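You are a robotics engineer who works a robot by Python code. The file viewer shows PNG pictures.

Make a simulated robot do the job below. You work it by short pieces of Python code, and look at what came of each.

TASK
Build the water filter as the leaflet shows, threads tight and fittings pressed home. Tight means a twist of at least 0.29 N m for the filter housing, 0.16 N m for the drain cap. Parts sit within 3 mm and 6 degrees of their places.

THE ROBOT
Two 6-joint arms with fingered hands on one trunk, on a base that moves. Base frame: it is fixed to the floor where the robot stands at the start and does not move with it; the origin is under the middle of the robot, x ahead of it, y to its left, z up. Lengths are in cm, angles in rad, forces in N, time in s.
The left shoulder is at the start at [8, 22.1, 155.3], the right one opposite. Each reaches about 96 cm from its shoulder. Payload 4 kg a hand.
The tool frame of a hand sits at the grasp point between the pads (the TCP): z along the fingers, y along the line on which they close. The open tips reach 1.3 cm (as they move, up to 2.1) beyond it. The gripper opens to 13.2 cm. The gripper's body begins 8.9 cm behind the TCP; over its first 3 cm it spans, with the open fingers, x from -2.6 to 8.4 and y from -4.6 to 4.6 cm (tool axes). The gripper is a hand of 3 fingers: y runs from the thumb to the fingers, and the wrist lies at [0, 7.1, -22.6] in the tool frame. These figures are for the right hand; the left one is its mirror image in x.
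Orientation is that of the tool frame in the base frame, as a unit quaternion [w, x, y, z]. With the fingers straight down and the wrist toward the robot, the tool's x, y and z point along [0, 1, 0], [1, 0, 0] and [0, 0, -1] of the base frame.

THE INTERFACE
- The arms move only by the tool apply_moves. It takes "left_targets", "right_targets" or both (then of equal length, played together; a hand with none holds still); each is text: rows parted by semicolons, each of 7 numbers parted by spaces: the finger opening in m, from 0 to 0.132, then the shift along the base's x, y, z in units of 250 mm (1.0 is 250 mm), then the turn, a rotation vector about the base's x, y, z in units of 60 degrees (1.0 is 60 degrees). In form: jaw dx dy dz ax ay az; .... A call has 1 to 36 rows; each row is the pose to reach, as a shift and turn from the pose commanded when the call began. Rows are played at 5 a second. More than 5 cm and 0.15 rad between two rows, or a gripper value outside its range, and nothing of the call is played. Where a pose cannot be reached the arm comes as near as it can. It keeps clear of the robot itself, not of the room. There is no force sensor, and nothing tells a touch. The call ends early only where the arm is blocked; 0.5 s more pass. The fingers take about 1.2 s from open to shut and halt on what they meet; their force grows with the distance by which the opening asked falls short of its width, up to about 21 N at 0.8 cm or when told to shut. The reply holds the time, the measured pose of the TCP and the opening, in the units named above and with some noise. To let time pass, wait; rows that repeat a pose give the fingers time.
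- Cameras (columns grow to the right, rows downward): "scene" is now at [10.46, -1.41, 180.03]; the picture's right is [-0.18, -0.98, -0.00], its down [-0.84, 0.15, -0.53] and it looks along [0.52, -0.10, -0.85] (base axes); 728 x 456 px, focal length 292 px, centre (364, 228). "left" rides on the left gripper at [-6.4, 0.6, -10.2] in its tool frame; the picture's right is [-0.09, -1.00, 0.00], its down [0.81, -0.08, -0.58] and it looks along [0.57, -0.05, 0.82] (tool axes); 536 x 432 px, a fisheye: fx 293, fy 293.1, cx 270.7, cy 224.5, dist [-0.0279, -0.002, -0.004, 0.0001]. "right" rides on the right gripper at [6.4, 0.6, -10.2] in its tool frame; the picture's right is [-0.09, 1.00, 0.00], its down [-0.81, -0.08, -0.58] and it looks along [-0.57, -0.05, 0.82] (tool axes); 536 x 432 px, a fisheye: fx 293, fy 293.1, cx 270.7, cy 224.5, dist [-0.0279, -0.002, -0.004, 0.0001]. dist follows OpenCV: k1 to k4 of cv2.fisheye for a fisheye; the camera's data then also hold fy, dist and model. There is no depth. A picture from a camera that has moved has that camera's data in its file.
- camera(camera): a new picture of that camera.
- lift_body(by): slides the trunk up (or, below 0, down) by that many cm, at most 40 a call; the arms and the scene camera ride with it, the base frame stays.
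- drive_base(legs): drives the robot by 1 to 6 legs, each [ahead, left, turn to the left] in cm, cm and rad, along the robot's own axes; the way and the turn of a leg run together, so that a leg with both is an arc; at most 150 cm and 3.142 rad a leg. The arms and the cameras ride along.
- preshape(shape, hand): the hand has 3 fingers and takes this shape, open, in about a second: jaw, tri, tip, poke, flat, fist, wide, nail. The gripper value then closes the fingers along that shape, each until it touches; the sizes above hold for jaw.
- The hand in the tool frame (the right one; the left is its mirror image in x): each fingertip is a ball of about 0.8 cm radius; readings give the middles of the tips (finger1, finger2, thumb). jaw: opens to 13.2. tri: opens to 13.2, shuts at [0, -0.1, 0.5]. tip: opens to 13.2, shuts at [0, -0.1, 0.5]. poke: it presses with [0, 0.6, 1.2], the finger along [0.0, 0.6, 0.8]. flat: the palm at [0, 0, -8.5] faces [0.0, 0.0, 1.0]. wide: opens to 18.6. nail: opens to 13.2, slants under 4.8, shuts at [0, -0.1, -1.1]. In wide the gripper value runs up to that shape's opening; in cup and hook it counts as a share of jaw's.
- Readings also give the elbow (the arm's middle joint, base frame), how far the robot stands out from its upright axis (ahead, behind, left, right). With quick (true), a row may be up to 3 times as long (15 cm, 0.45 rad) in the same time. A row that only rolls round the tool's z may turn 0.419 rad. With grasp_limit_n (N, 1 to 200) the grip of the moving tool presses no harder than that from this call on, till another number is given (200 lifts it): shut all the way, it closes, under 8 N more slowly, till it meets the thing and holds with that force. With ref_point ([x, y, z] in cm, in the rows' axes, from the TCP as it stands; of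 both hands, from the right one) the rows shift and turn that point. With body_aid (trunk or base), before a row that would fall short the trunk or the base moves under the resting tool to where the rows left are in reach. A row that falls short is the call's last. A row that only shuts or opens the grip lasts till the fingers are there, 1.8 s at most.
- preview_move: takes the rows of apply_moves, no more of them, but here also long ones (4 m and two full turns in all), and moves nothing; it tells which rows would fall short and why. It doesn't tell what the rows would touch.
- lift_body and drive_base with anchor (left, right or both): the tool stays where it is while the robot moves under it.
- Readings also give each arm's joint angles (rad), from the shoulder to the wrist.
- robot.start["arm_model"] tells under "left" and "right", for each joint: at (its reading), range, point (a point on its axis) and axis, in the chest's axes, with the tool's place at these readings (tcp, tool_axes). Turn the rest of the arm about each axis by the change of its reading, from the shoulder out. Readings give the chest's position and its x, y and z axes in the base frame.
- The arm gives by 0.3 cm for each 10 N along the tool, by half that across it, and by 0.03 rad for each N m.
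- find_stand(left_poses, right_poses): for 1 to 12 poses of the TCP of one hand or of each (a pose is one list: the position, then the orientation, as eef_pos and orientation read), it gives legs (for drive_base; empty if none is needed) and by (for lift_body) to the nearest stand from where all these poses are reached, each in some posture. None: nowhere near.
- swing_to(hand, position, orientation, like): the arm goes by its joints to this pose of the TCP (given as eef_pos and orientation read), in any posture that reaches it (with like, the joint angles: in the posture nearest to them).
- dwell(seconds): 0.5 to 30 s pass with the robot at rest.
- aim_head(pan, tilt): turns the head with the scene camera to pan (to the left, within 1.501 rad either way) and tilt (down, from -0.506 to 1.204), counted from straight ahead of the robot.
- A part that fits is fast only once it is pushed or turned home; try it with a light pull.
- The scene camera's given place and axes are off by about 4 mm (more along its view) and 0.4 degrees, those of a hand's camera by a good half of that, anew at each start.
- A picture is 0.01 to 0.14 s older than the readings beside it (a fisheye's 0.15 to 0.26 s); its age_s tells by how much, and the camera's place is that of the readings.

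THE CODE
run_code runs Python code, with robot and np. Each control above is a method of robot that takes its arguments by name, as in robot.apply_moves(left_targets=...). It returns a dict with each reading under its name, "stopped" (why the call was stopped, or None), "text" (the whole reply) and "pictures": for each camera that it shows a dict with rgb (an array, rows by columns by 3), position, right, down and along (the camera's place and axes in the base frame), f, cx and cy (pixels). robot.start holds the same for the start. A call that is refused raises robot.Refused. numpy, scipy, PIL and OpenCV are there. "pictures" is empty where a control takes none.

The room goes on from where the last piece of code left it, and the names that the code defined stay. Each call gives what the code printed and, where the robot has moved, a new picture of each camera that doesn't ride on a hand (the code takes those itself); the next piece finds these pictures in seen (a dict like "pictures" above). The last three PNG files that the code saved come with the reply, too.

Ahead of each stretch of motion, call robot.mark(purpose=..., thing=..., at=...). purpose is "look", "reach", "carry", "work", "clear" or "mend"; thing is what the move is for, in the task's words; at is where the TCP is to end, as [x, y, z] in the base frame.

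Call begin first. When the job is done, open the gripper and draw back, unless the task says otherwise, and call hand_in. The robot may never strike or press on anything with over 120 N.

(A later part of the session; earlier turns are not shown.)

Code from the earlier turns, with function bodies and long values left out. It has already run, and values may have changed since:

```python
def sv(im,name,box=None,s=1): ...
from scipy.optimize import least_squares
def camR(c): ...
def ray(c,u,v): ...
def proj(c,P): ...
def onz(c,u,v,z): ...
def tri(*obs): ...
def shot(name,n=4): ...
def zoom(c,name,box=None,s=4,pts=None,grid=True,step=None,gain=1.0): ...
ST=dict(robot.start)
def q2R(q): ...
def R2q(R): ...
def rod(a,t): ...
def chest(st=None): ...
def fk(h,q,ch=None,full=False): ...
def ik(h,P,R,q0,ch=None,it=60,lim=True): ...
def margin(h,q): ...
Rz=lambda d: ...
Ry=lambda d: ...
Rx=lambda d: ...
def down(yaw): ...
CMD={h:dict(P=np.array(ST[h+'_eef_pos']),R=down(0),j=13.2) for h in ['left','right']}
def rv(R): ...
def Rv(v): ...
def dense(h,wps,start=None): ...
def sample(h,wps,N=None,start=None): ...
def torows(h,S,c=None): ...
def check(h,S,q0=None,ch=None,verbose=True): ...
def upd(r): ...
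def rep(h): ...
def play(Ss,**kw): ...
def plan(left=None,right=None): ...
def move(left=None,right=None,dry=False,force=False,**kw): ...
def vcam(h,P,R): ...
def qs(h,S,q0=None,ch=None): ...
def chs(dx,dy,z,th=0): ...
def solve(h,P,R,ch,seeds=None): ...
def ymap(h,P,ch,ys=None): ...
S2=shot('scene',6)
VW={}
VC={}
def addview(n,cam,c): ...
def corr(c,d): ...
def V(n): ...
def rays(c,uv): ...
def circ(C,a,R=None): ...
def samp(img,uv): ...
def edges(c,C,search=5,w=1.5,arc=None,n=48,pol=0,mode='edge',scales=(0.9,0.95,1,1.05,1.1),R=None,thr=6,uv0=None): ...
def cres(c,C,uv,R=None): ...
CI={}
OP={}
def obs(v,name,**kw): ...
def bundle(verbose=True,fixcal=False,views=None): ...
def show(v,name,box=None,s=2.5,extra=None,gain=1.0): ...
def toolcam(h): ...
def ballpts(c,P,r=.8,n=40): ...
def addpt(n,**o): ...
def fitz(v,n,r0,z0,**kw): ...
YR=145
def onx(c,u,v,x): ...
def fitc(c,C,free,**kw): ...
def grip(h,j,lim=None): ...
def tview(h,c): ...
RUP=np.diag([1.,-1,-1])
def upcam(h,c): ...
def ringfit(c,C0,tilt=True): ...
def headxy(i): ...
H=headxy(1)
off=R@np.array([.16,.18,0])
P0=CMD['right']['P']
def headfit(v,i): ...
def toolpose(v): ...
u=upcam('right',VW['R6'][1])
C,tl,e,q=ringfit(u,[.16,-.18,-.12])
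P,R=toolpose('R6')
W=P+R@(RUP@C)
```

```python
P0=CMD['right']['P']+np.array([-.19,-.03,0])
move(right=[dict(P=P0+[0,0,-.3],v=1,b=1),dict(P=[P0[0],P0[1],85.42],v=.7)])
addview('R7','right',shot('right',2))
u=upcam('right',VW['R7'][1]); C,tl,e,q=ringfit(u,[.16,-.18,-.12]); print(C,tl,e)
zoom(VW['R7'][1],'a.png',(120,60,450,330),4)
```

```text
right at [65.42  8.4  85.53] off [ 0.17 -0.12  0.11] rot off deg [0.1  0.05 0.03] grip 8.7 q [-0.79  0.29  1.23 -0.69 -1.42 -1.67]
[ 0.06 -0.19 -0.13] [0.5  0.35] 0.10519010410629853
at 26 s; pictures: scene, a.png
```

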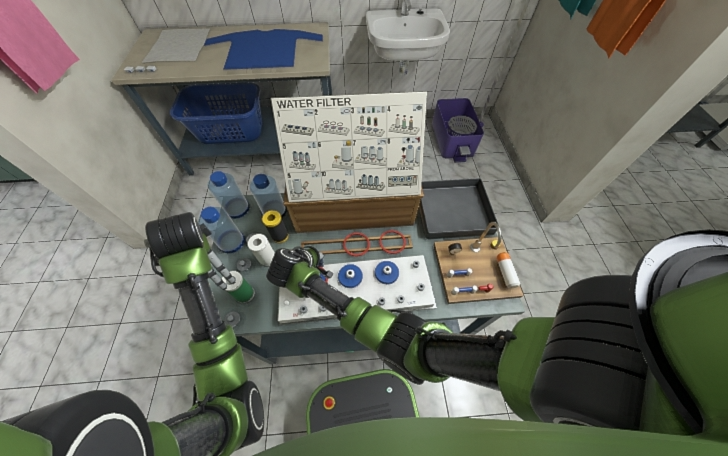

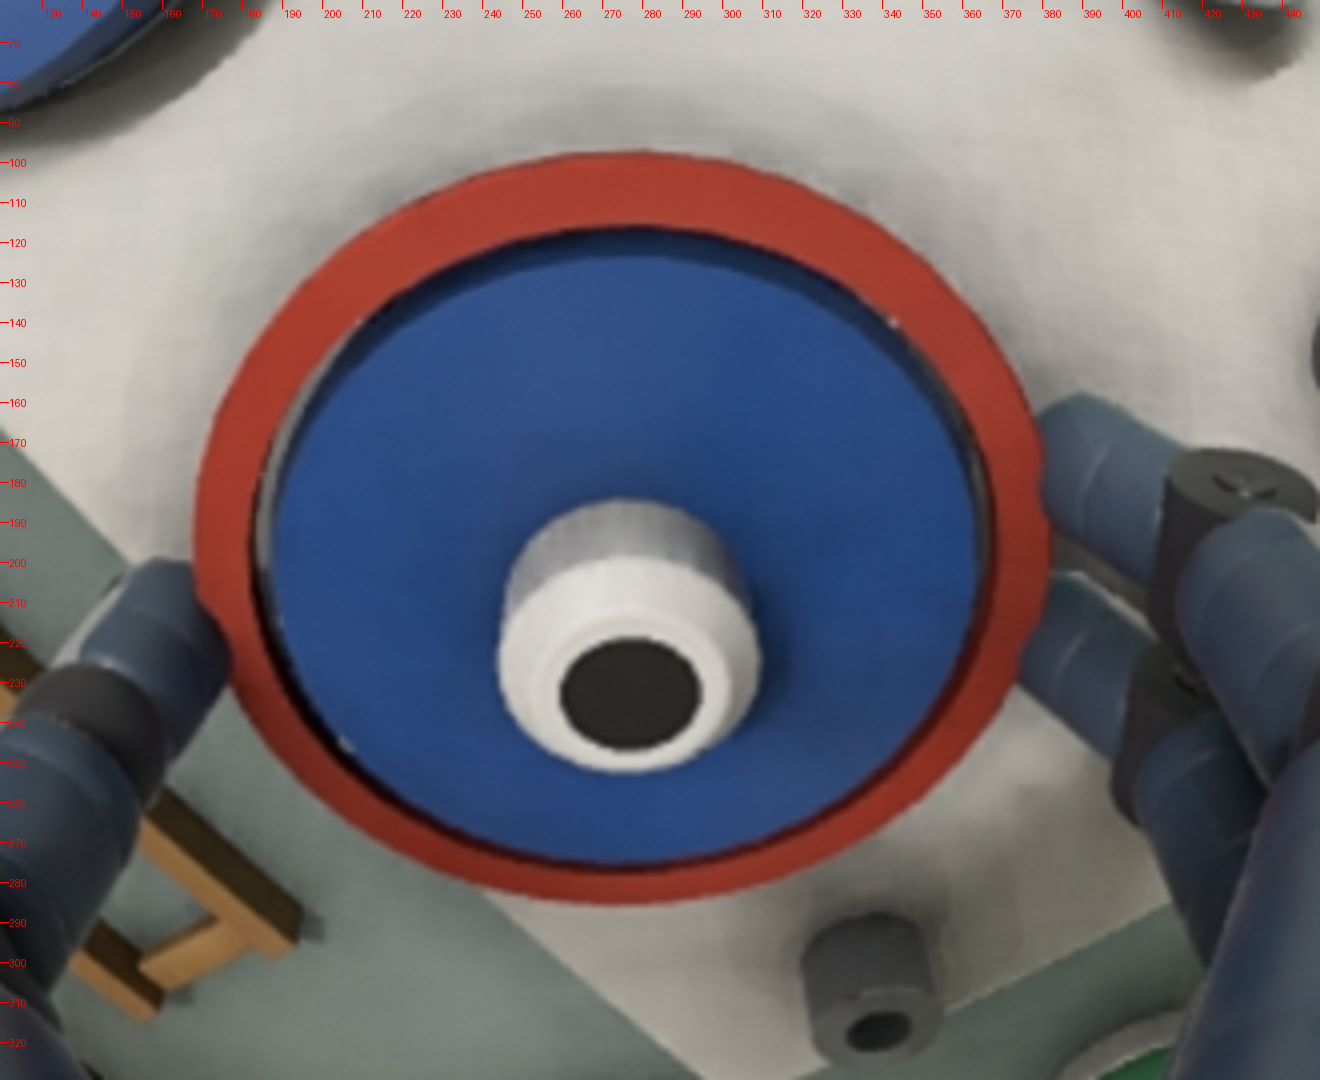

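```python
P0=CMD['right']['P']
robot.mark(purpose='clear',thing='O-ring',at=[P0[0],P0[1],89.5])
grip('right',10.5)
r2=CI['r2']
robot.mark(purpose='reach',thing='O-ring',at=[r2[0],r2[1],81.9])
move(right=[dict(P=[P0[0],P0[1],90.5],v=3,b=2),dict(P=[r2[0]-.5,r2[1],89.5],b=2),dict(P=[r2[0]-.1,r2[1],84.5],v=2.5)])
addview('R8','right',shot('right',3)); addview('L3','left',shot('left',3))
print(ringfit(V('R8'),np.r_[r2[:2],81.62])[:3], toolpose('R8')[0])
zoom(VW['R8'][1],'a.png',None,2.2); zoom(VW['L3'][1],'b.png',(100,170,260,330),5)
```

```text
right at [65.4   8.38 85.51] off [ 0.15 -0.14  0.09] rot off deg [0.1  0.05 0.03] grip 10.48 q [-0.79  0.29  1.23 -0.69 -1.42 -1.67]
tips [[1.18, 6.04, 0.5], [-1.25, 6.18, 0.4], [0.04, -6.1, 0.42]]
right at [77.2  -7.71 84.55] off [ 0.01 -0.14  0.05] rot off deg [ 0.15 -0.05  0.03] grip 10.48 q [-0.38  0.33  1.15 -0.63 -1.14 -1.98]
(array([77.27, -7.66, 81.55]), array([-0.14, -0.36]), np.float64(0.096061129395763)) [77.25 -7.78 84.55]
at 30 s; pictures: scene, a.png, b.png
```

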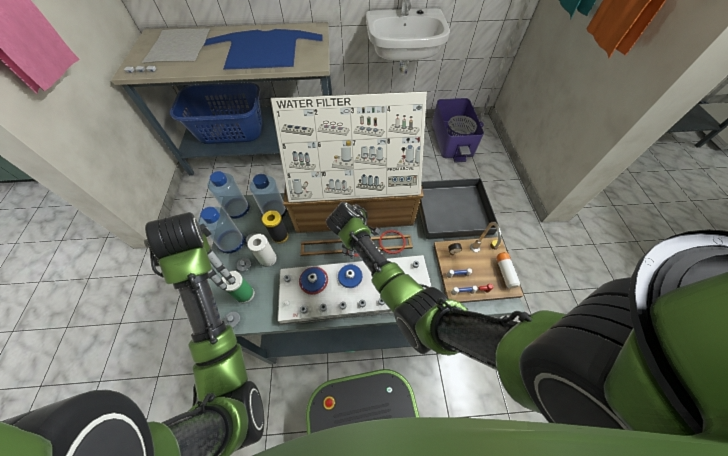

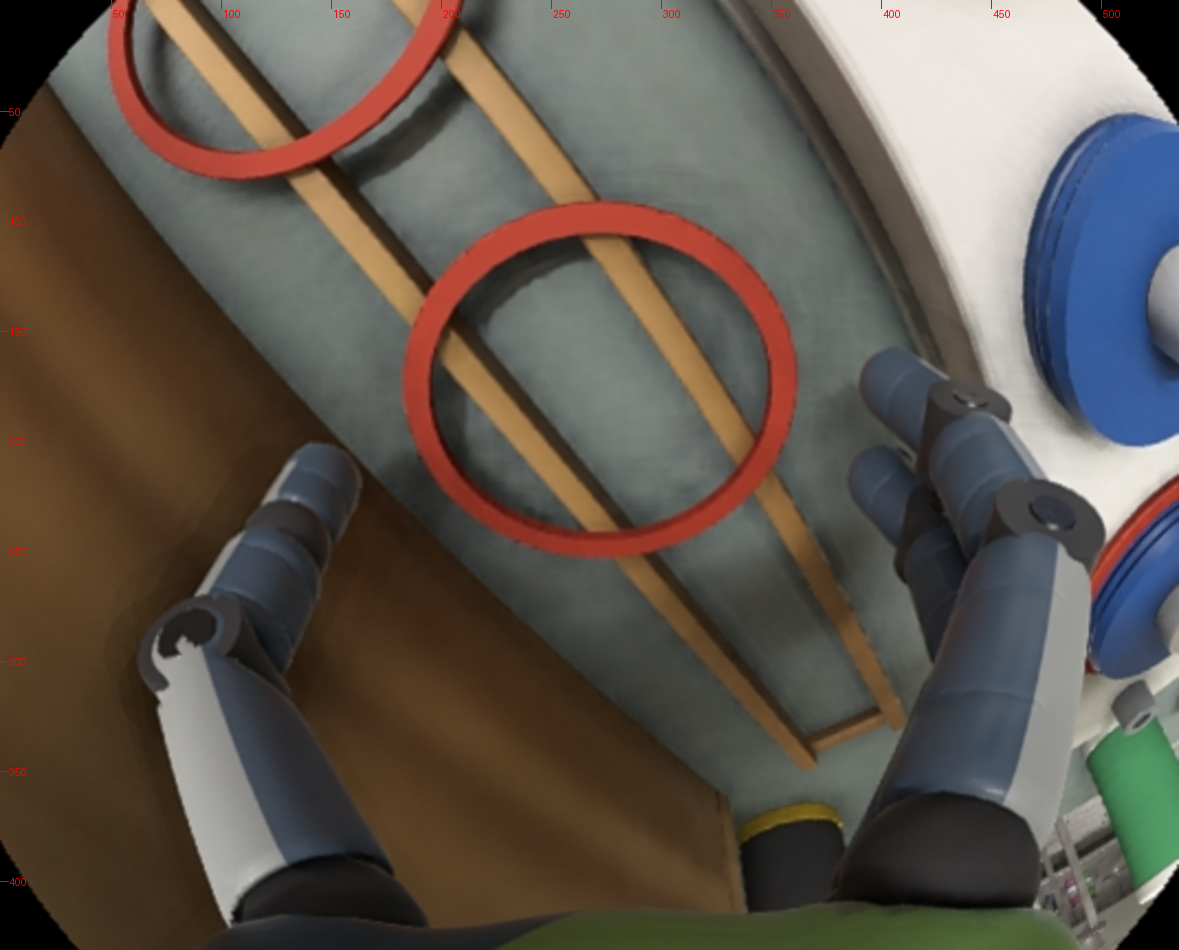

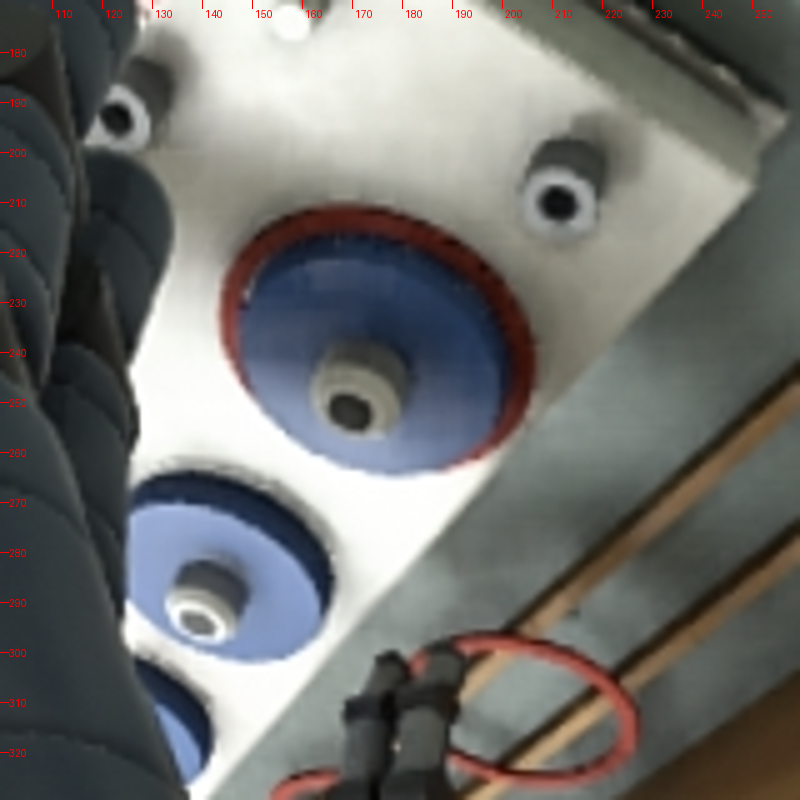

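```python
def ring_pick_carry(d,i,vname):
    move(right=[dict(P=CMD['right']['P']+d,v=1.8)])
    grip('right',7.5,8)
    u=upcam('right',shot('right',2)); C,tl,e,q=ringfit(u,[.1,-.18,-.12]); print('in hand',C,tl,e)
    if e>.5 or np.abs(tl).max()>3 or ST['right_grip_width']<8.3: return
    H=headxy(i); off=down(YR)@(RUP@C); P0=CMD['right']['P']
    robot.mark(purpose='carry',thing='O-ring',at=[H[0],H[1],85.5])
    T=H-off[:2]+[-.12,.08]
    move(right=[dict(P=[P0[0]-.5,P0[1],89.8],v=3,b=2),dict(P=[T[0],T[1],89.8],b=2),dict(P=[T[0],T[1],86.4],v=2)])
    addview(vname,'right',shot('right',3))
    obs(vname,'sp%d'%i,search=6,pol=1,scales=(1,)); obs(vname,'b%d'%i,search=4,arc=(0,85),pol=1,scales=(1,))
    return C
def ring_delta(v,i,C0):
    u=upcam('right',VW[v][1]); C,tl,e,q=ringfit(u,C0); P,R=toolpose(v); W=P+R@(RUP@C)
    print('tool',P,'cmd',CMD['right']['P'],'ring',W,tl,e,'head',headxy(i),'delta',headxy(i)-W[:2]); return headxy(i)-W[:2],P[2]-CMD['right']['P'][2]
C=ring_pick_carry(np.array([.13,.1,-2.83]),2,'R9')
for n in['p3','p4']: obs('R9',n,search=4,pol=1,scales=(1,))
bundle(verbose=['b2','sp2','p3','p4'])
d,dz=ring_delta('R9',2,C); show('R9','a.png',None,2.2)
```

```text
right at [77.28 -7.61 81.74] off [-0.04 -0.14  0.07] rot off deg [ 0.15 -0.05  0.03] grip 10.48 q [-0.38  0.36  1.02 -0.66 -1.06 -1.91]
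right at [77.28 -7.62 81.73] off [-0.04 -0.15  0.06] rot off deg [ 0.15 -0.05  0.03] grip 8.72 q [-0.38  0.36  1.02 -0.66 -1.06 -1.91]
tips [[1.15, 5.14, 0.52], [-1.23, 5.21, 0.46], [-0.1, -5.18, 0.41]]
in hand [ 0.03 -0.25  0.01] [-0.67  0.62] 0.12800196263331892
right at [64.46 -3.56 86.35] off [ 0.07 -0.09 -0.05] rot off deg [ 0.15 -0.05  0.03] grip 8.7 q [-0.59  0.05  1.57 -0.66 -1.38 -1.89]
cost 170.8 it 4
left [-0.17 -0.16 -0.2   0.1   0.19 -0.07] sd [0.05 0.09 0.12 0.09 0.09 0.1 ]
right [-0.11 -0.09 -0.37  0.13  0.09  0.06] sd [0.08 0.12 0.11 0.1  0.11 0.09]
scene [-0.01  0.13 -0.51 -0.05  0.03 -0.03] sd [0.36 0.35 0.35 0.23 0.23 0.22]
b2     [64.29 -3.45 85.39  3.86] sd [0.07 0.08 0.16] R2:0.12 R3:0.16 L1:0.16 L2:0.14 R6:0.07 R9:0.09
p3     [55.06  0.28 85.61  0.5 ] sd [0.08 0.08 0.16] R2:0.16 R3:0.21 R9:0.19
p4     [54.61 -5.68 85.61  0.5 ] sd [0.08 0.09 0.16] R2:0.19 R3:0.15 R9:0.15
sp2    [64.29 -3.42 87.03  0.67] sd [0.07 0.08 0.16] R2:0.07 R3:0.07 L1:0.45 L2:0.46 R9:0.23
tool [64.51 -3.6  86.39] cmd [64.39 -3.47 86.4 ] ring [64.33 -3.48 86.43] [-1.08  0.24] 0.09979879603187913 head [64.29 -3.44] delta [-0.04  0.04]
at 35 s; pictures: scene, a.png
```

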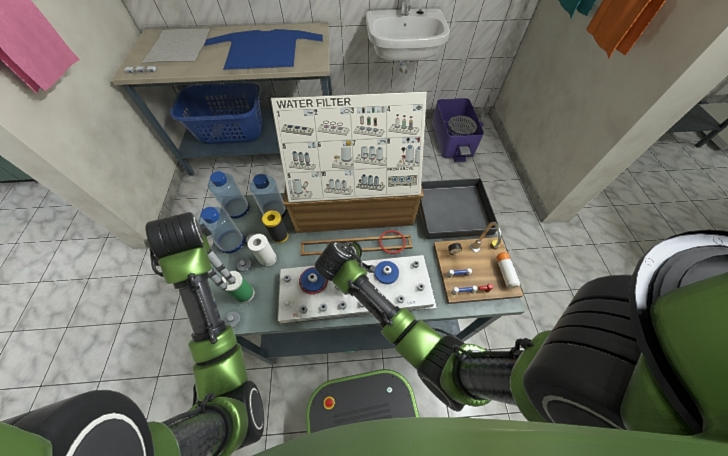

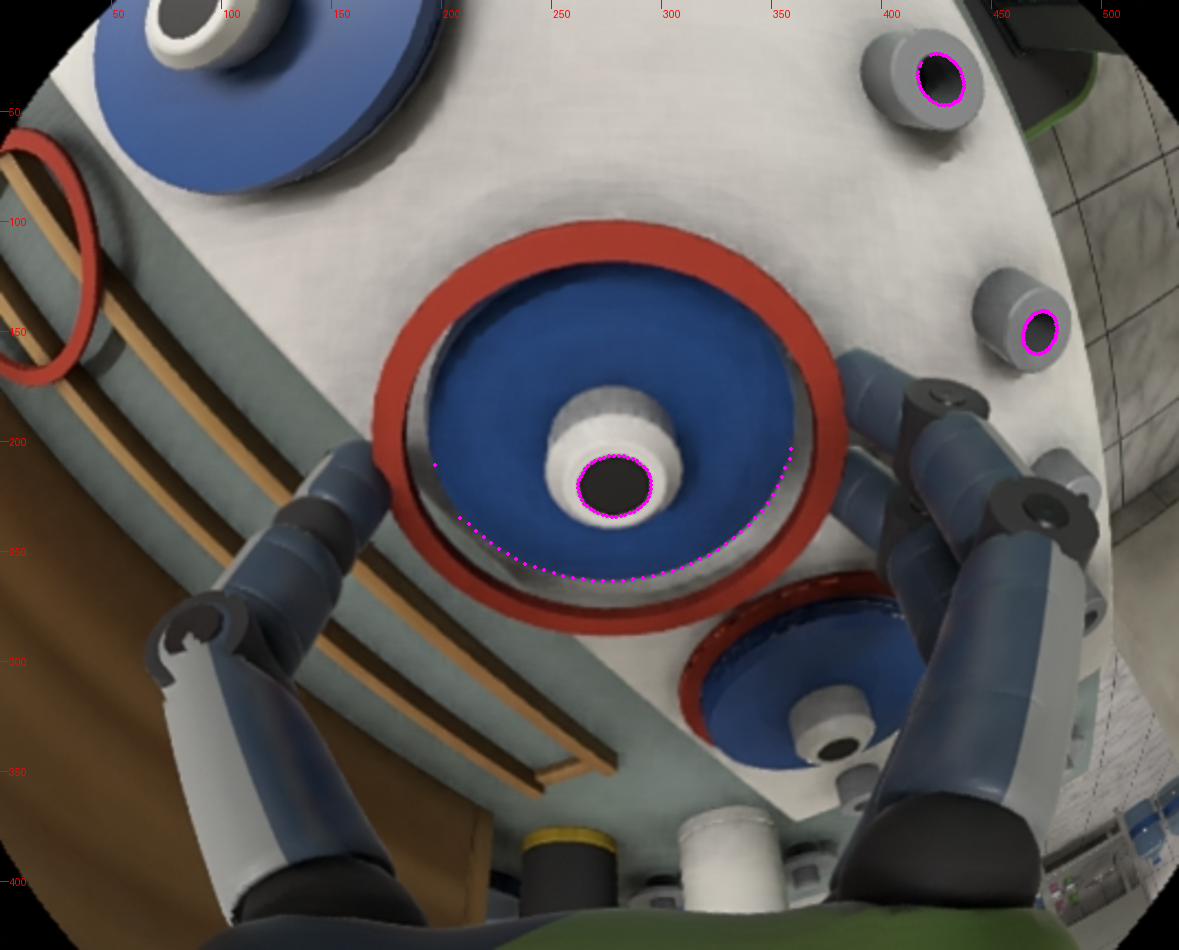

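```python
CI['sp3']=np.r_[2*CI['sp2'][:2]-CI['sp1'][:2],CI['sp2'][2:]]; CI['b3']=np.r_[CI['sp3'][:2],CI['b2'][2:]]
obs('R9','b3',search=2,arc=(0,60),pol=1,scales=(1,))
def ring_drop(d,dz):
    P0=CMD['right']['P']+np.r_[d,0]
    move(right=[dict(P=[P0[0],P0[1],85.33-dz],v=.7)])
    robot.mark(purpose='clear',thing='O-ring',at=[P0[0],P0[1],89.5])
    grip('right',10.5); return P0
P0=ring_drop(d,dz)
r3=CI['r3']
robot.mark(purpose='reach',thing='O-ring',at=[r3[0],r3[1],81.8])
move(right=[dict(P=[P0[0],P0[1],90.5],v=3,b=2),dict(P=[r3[0]-.5,r3[1],89.5],b=2),dict(P=[r3[0]+.05,r3[1]+.05,84.2],v=2.5)])
addview('R10','right',shot('right',3)); addview('L4','left',shot('left',3))
print(ringfit(V('R10'),np.r_[r3[:2],81.62])[:3], toolpose('R10')[0],CMD['right']['P'])
zoom(VW['R10'][1],'a.png',None,2.2); zoom(VW['L4'][1],'b.png',(100,170,260,330),5)
```

```text
right at [64.54 -3.4  85.43] off [0.19 0.03 0.09] rot off deg [0.1  0.05 0.03] grip 8.7 q [-0.59  0.06  1.54 -0.66 -1.36 -1.87]
right at [64.53 -3.41 85.4 ] off [0.18 0.02 0.06] rot off deg [ 0.15 -0.05  0.03] grip 10.35 q [-0.59  0.05  1.54 -0.66 -1.36 -1.87]
tips [[1.16, 6.0, 0.5], [-1.13, 6.0, 0.56], [0.01, -6.05, 0.42]]
right at [ 75.99 -20.66  84.25] off [ 0.03 -0.24  0.05] rot off deg [0.2  0.11 0.03] grip 10.37 q [-0.12  0.2   1.32 -0.52 -1.03 -2.25]
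(array([ 75.82, -20.52,  81.22]), array([-0.24, -0.29]), np.float64(0.09365768285472667)) [ 75.99 -20.61  84.13] [ 75.96 -20.42  84.2 ]
at 40 s; pictures: scene, a.png, b.png
```

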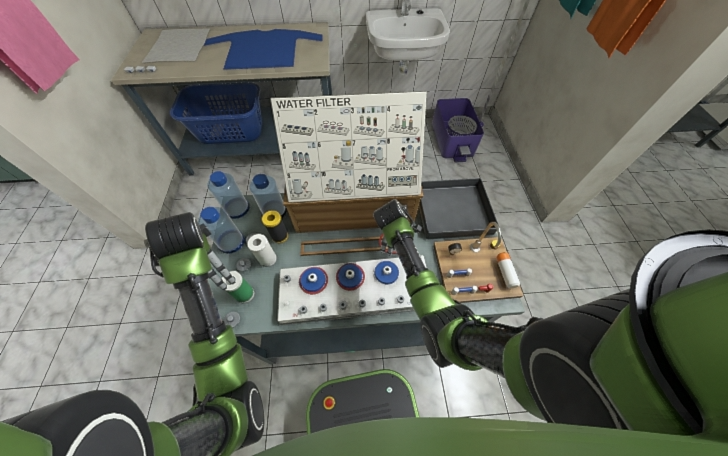

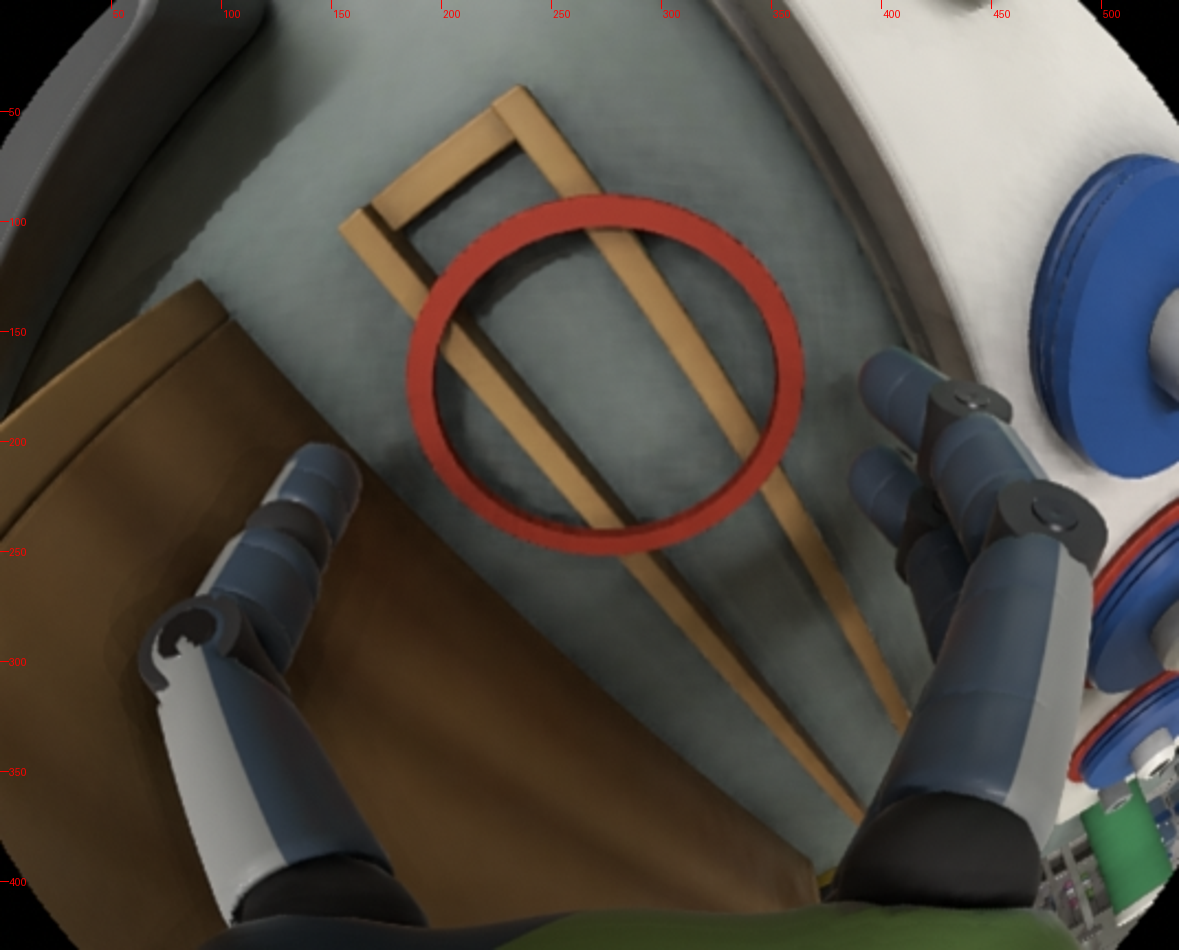

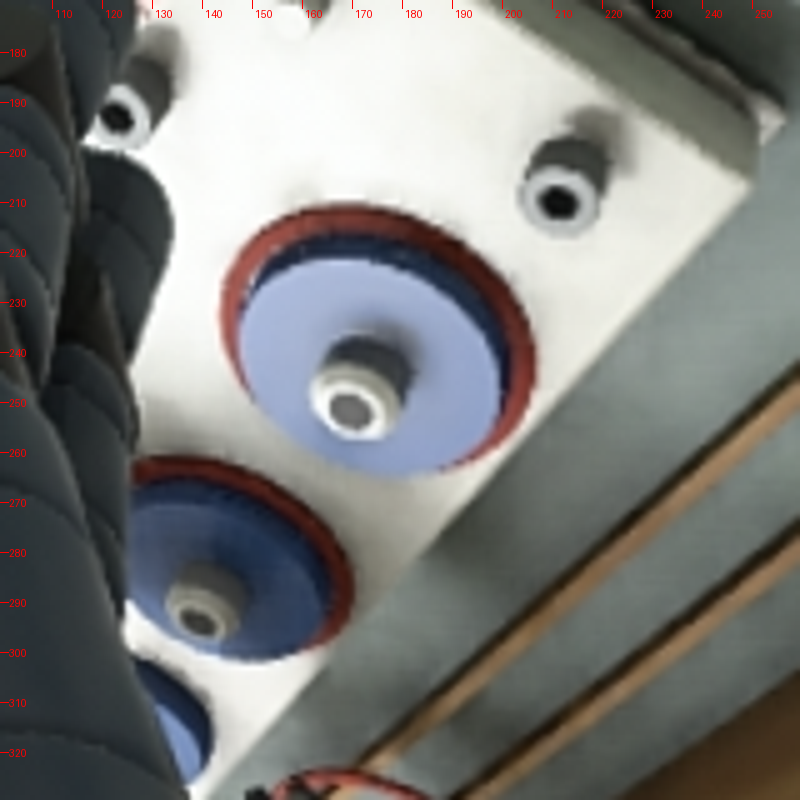

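```python
C=ring_pick_carry(np.array([-.02,.06,-2.8]),3,'R11')
CI['p5']=np.r_[2*CI['p4'][:2]-CI['p3'][:2],CI['p4'][2:]]; CI['p6']=np.r_[2*CI['p5'][:2]-CI['p4'][:2],CI['p4'][2:]]
for n in['p5','p6']: obs('R11',n,search=5,pol=1,scales=(1,))
bundle(verbose=['b3','sp3','p5','p6'])
d,dz=ring_delta('R11',3,C); show('R11','a.png',None,2.2); print(VC['R11'],VC['R9'],VC['R6'])
```

```text
right at [ 75.99 -20.46  81.47] off [ 0.05 -0.1   0.07] rot off deg [0.2  0.11 0.03] grip 10.37 q [-0.12  0.22  1.22 -0.55 -0.96 -2.19]
right at [ 75.97 -20.47  81.44] off [ 0.03 -0.11  0.04] rot off deg [0.2  0.11 0.03] grip 8.64 q [-0.12  0.22  1.22 -0.55 -0.95 -2.19]
tips [[1.2, 5.12, 0.49], [-1.16, 5.13, 0.51], [0.01, -5.24, 0.48]]
in hand [ 0.08 -0.19  0.3 ] [-0.31  0.76] 0.12078668281564843
right at [ 63.5  -15.37  86.55] off [ 0.03 -0.04  0.15] rot off deg [0.2  0.11 0.03] grip 8.61 q [-0.32 -0.11  1.75 -0.58 -1.23 -2.13]
cost 177.9 it 6
left [-0.17 -0.18 -0.2   0.09  0.18 -0.04] sd [0.05 0.09 0.12 0.09 0.09 0.1 ]
right [-0.13 -0.11 -0.37  0.13  0.05  0.08] sd [0.08 0.12 0.11 0.09 0.11 0.08]
scene [-0.    0.14 -0.62 -0.06  0.05 -0.02] sd [0.36 0.36 0.35 0.23 0.23 0.22]
b3     [ 63.3  -15.53  85.33   3.87] sd [0.09 0.11 0.16] R9:0.37 R11:0.17
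p5     [ 54.12 -11.8   85.56   0.51] sd [0.1  0.11 0.16] R11:0.06
p6     [ 53.68 -17.7   85.56   0.51] sd [0.1  0.1  0.16] R11:0.07
sp3    [ 63.24 -15.47  86.98   0.67] sd [0.09 0.1  0.15] R11:0.06
tool [ 63.52 -15.48  86.45] cmd [ 63.47 -15.33  86.4 ] ring [ 63.32 -15.46  86.78] [-0.21  0.52] 0.15644911934206365 head [ 63.27 -15.5 ] delta [-0.05 -0.04]
[-0.02  0.08  0.01 -0.05 -0.01 -0.  ] [ 0.02 -0.01  0.04  0.03  0.    0.03] [ 0.03  0.08  0.11 -0.06 -0.03  0.05]
at 45 s; pictures: scene, a.png
```

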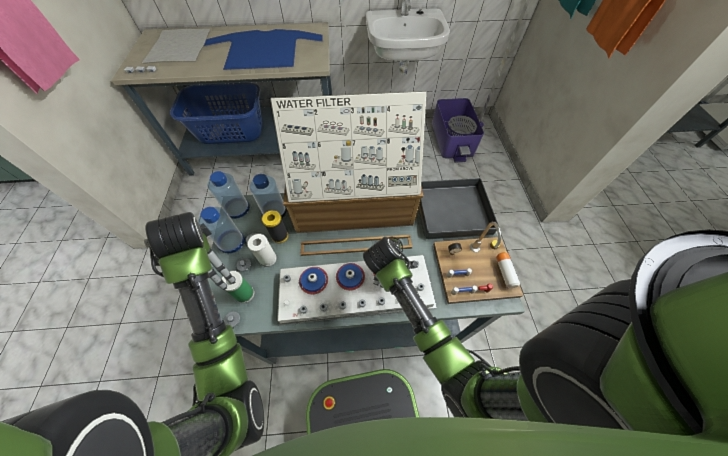

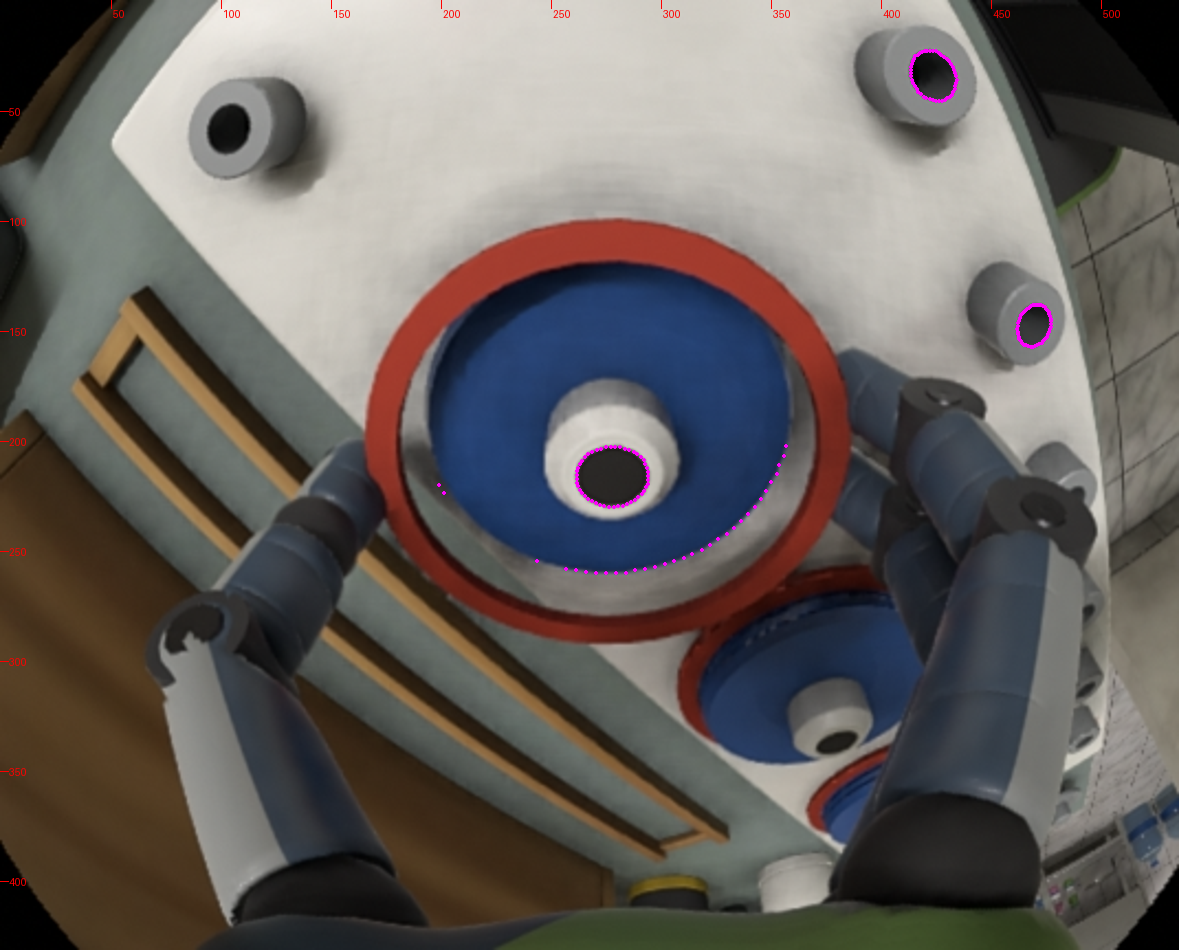

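```python
CI['pf2']=np.r_[onz(V('R11'),103.5,57.5,85.56),.5]; obs('R11','pf2',search=3,pol=1,scales=(1,))
P0=ring_drop(d,dz+.2)
addview('R12','right',shot('right',2)); zoom(VW['R12'][1],'a.png',(120,60,450,330),3)
zoom(S2,'b.png',(425,205,535,315),9)
```

```text
right at [ 63.43 -15.46  85.41] off [ 0.01 -0.09  0.33] rot off deg [ 0.15  0.21 -0.08] grip 8.55 q [-0.31 -0.1   1.71 -0.58 -1.2  -2.12]
right at [ 63.65 -15.29  85.38] off [0.23 0.08 0.3 ] rot off deg [0.25 0.26 0.03] grip 10.37 q [-0.31 -0.1   1.71 -0.58 -1.2  -2.12]
tips [[1.17, 5.9, 0.7], [-1.22, 5.91, 0.58], [-0.05, -5.76, 0.47]]
at 48 s; pictures: scene, a.png, b.png
```

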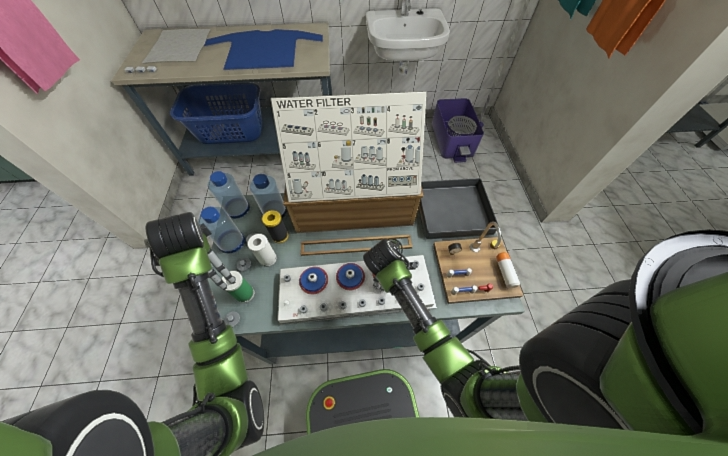

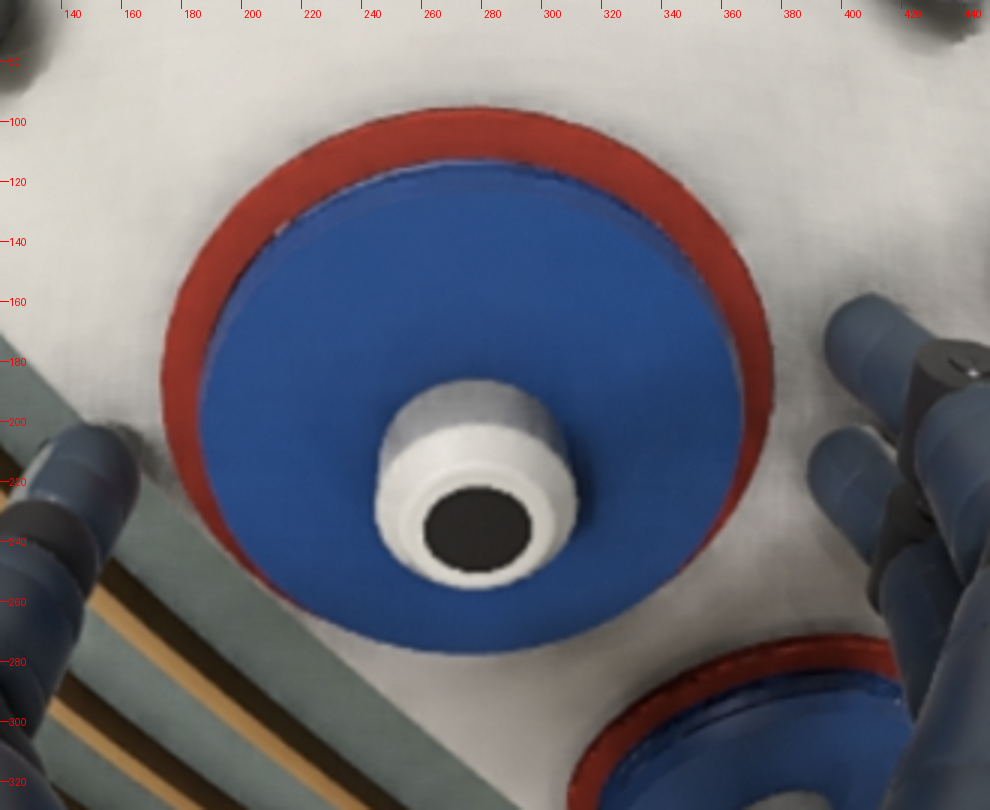

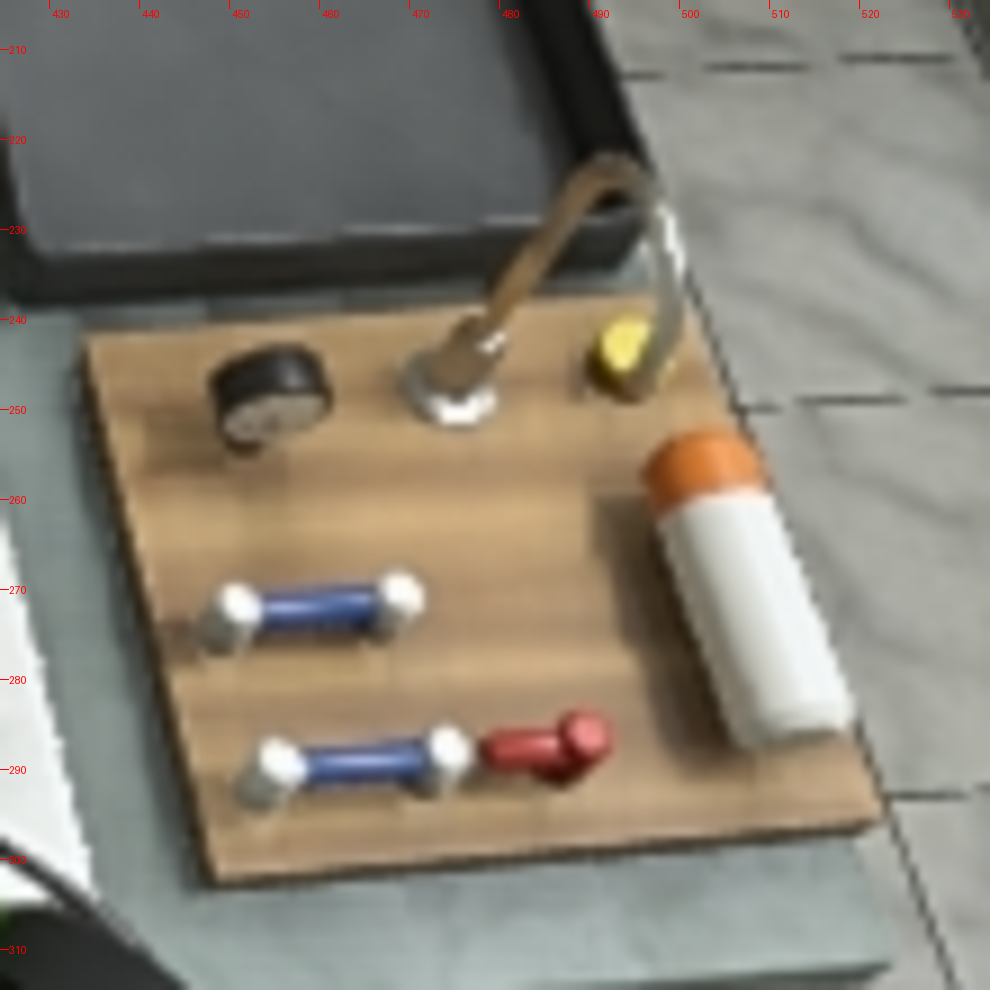

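```python
print('faucet base',tri((V('S0'),453,218),(V('S2'),475,247.5)),onz(V('S2'),475,247.5,82),onz(V('R0'),458,19,82))
print('faucet top',tri((V('S0'),465.7,192.5),(V('S2'),492.5,222.5)))
for z in (94,96,98,100): print(z,onz(V('S2'),492.5,222.5,z),onz(V('S0'),465.7,192.5,z))
for n,u,v,z in [('gauge',454.5,247,87),('j1a',450.5,272,85),('j1b',468.7,270.5,85),('j2a',455.3,289.3,85),('j2b',474,287.7,85),('valve',489.5,286,86),('yel',494,242.7,83.5),('fil',503,256,86),('fil2',513,283,86)]: print(n,onz(V('S2'),u,v,z))
ck=CI['ck']; YL=-145
P0=CMD['right']['P']
wr=[dict(P=[P0[0],P0[1],91],v=3,b=2),dict(P=[58,-30,100],b=3),dict(P=[55,-40,101],R=down(125))]
wl=[dict(P=[ck[0]-2,ck[1]+1,101],R=down(YL),j=8.5,b=3),dict(P=[ck[0],ck[1],95.5],v=2.5)]
move(left=wl,right=wr,dry=True)
c=vcam('right',[55,-40,101],down(125)); print(proj(c,[[63.3,-15.5,86],[64.3,-3.4,86],[65.2,8.5,86],[63.3,-15.5,98],[53,-36,84],[68,-56,83],[67,-38,86]]))
```

```text
faucet base (array([ 67.19, -48.11,  83.59]), array([0.01, 0.01])) [ 67.91 -48.95  82.  ] [ 67.64 -48.59  82.  ]
faucet top (array([ 67.51, -48.62,  99.13]), array([0.09, 0.09]))
94 [ 70.24 -51.79  94.  ] [ 71.19 -51.71  94.  ]
96 [ 69.15 -50.51  96.  ] [ 69.78 -50.54  96.  ]
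98 [ 68.07 -49.24  98.  ] [ 68.36 -49.38  98.  ]
100 [ 66.98 -47.97 100.  ] [ 66.95 -48.21 100.  ]
gauge [ 67.11 -39.63  87.  ]
j1a [ 59.44 -36.05  85.  ]
j1b [ 58.86 -42.11  85.  ]
j2a [ 53.53 -35.56  85.  ]
j2b [ 52.96 -41.59  85.  ]
valve [ 52.31 -46.15  86.  ]
yel [ 67.84 -55.49  83.5 ]
fil [ 61.39 -54.85  86.  ]
fil2 [ 51.9  -53.89  86.  ]
left 11 rows; margin 0.18 err 0.0000 max dq 0.13 elbow z min 111 q [-0.12  0.51  1.18 -0.49 -1.18 -2.34]
right 11 rows; margin 0.30 err 0.0001 max dq 0.12 elbow z min 111 q [ 0.44 -0.19  2.24 -0.33 -1.43 -2.68]
[[400.16 273.91]
 [441.12 300.71]
 [467.62 318.01]
 [430.37 349.84]
 [317.08 116.37]
 [ 94.87 153.68]
 [230.33 225.11]]
at 48 s; pictures: none, as the robot has not moved
```

```python
for P,y in [([48,-44,100],135),([48,-44,100],125),([49,-41,100],130)]:
    wr=[dict(P=[P0[0],P0[1],91],v=3,b=2),dict(P=[54,-29,98],b=3),dict(P=P,R=down(y))]
    move(right=wr,dry=True)
    c=vcam('right',P,down(y)); print(proj(c,[[63.3,-15.5,86],[64.3,-3.4,86],[65.2,8.5,86],[63.3,-15.5,98],[53,-36,84],[68,-56,83],[67,-38,86]]).round().tolist())
```

```text
right 12 rows; margin -0.01 err 0.1077 max dq 0.16 elbow z min 111 q [ 0.76 -0.31  2.31 -0.02 -1.31 -3.01]
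IK trouble right -0.01200000000000001 0.10767640714372588
[[351.0, 329.0], [387.0, 351.0], [411.0, 366.0], [365.0, 401.0], [298.0, 200.0], [89.0, 191.0], [207.0, 278.0]]
right 12 rows; margin 0.09 err 0.0001 max dq 0.15 elbow z min 111 q [ 0.71 -0.3   2.31 -0.16 -1.33 -2.91]
[[386.0, 317.0], [425.0, 334.0], [452.0, 346.0], [407.0, 388.0], [313.0, 195.0], [108.0, 216.0], [235.0, 284.0]]
right 11 rows; margin 0.10 err 0.0001 max dq 0.15 elbow z min 111 q [ 0.61 -0.34  2.33 -0.17 -1.32 -2.9 ]
[[361.0, 315.0], [402.0, 337.0], [429.0, 352.0], [378.0, 390.0], [288.0, 176.0], [81.0, 187.0], [203.0, 266.0]]
at 48 s; pictures: none, as the robot has not moved
```

```python
robot.mark(purpose='reach',thing='black cartridge',at=[ck[0],ck[1],91])
wr=[dict(P=[P0[0],P0[1],91],v=3,b=2),dict(P=[54,-29,98],b=3),dict(P=[49,-42,100],R=down(128),j=13.2)]
move(left=wl,right=wr)
addview('L5','left',shot('left',4)); addview('R13','right',shot('right',6))
zoom(VW['L5'][1],'a.png',None,2.5); zoom(VW['R13'][1],'b.png',None,2.5)
```

```text
left at [86.51 19.56 95.51] off [0.15 0.05 0.01] rot off deg [-0.31 -0.1  -0.18] grip 8.59 q [-0.12  0.5   1.21 -0.47 -1.19 -2.36]
right at [ 49.15 -42.09 100.14] off [ 0.15 -0.09  0.14] rot off deg [-0.07  0.22 -0.19] grip 13.04 q [ 0.64 -0.33  2.34 -0.18 -1.33 -2.88]
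at 52 s; pictures: scene, a.png, b.png
```

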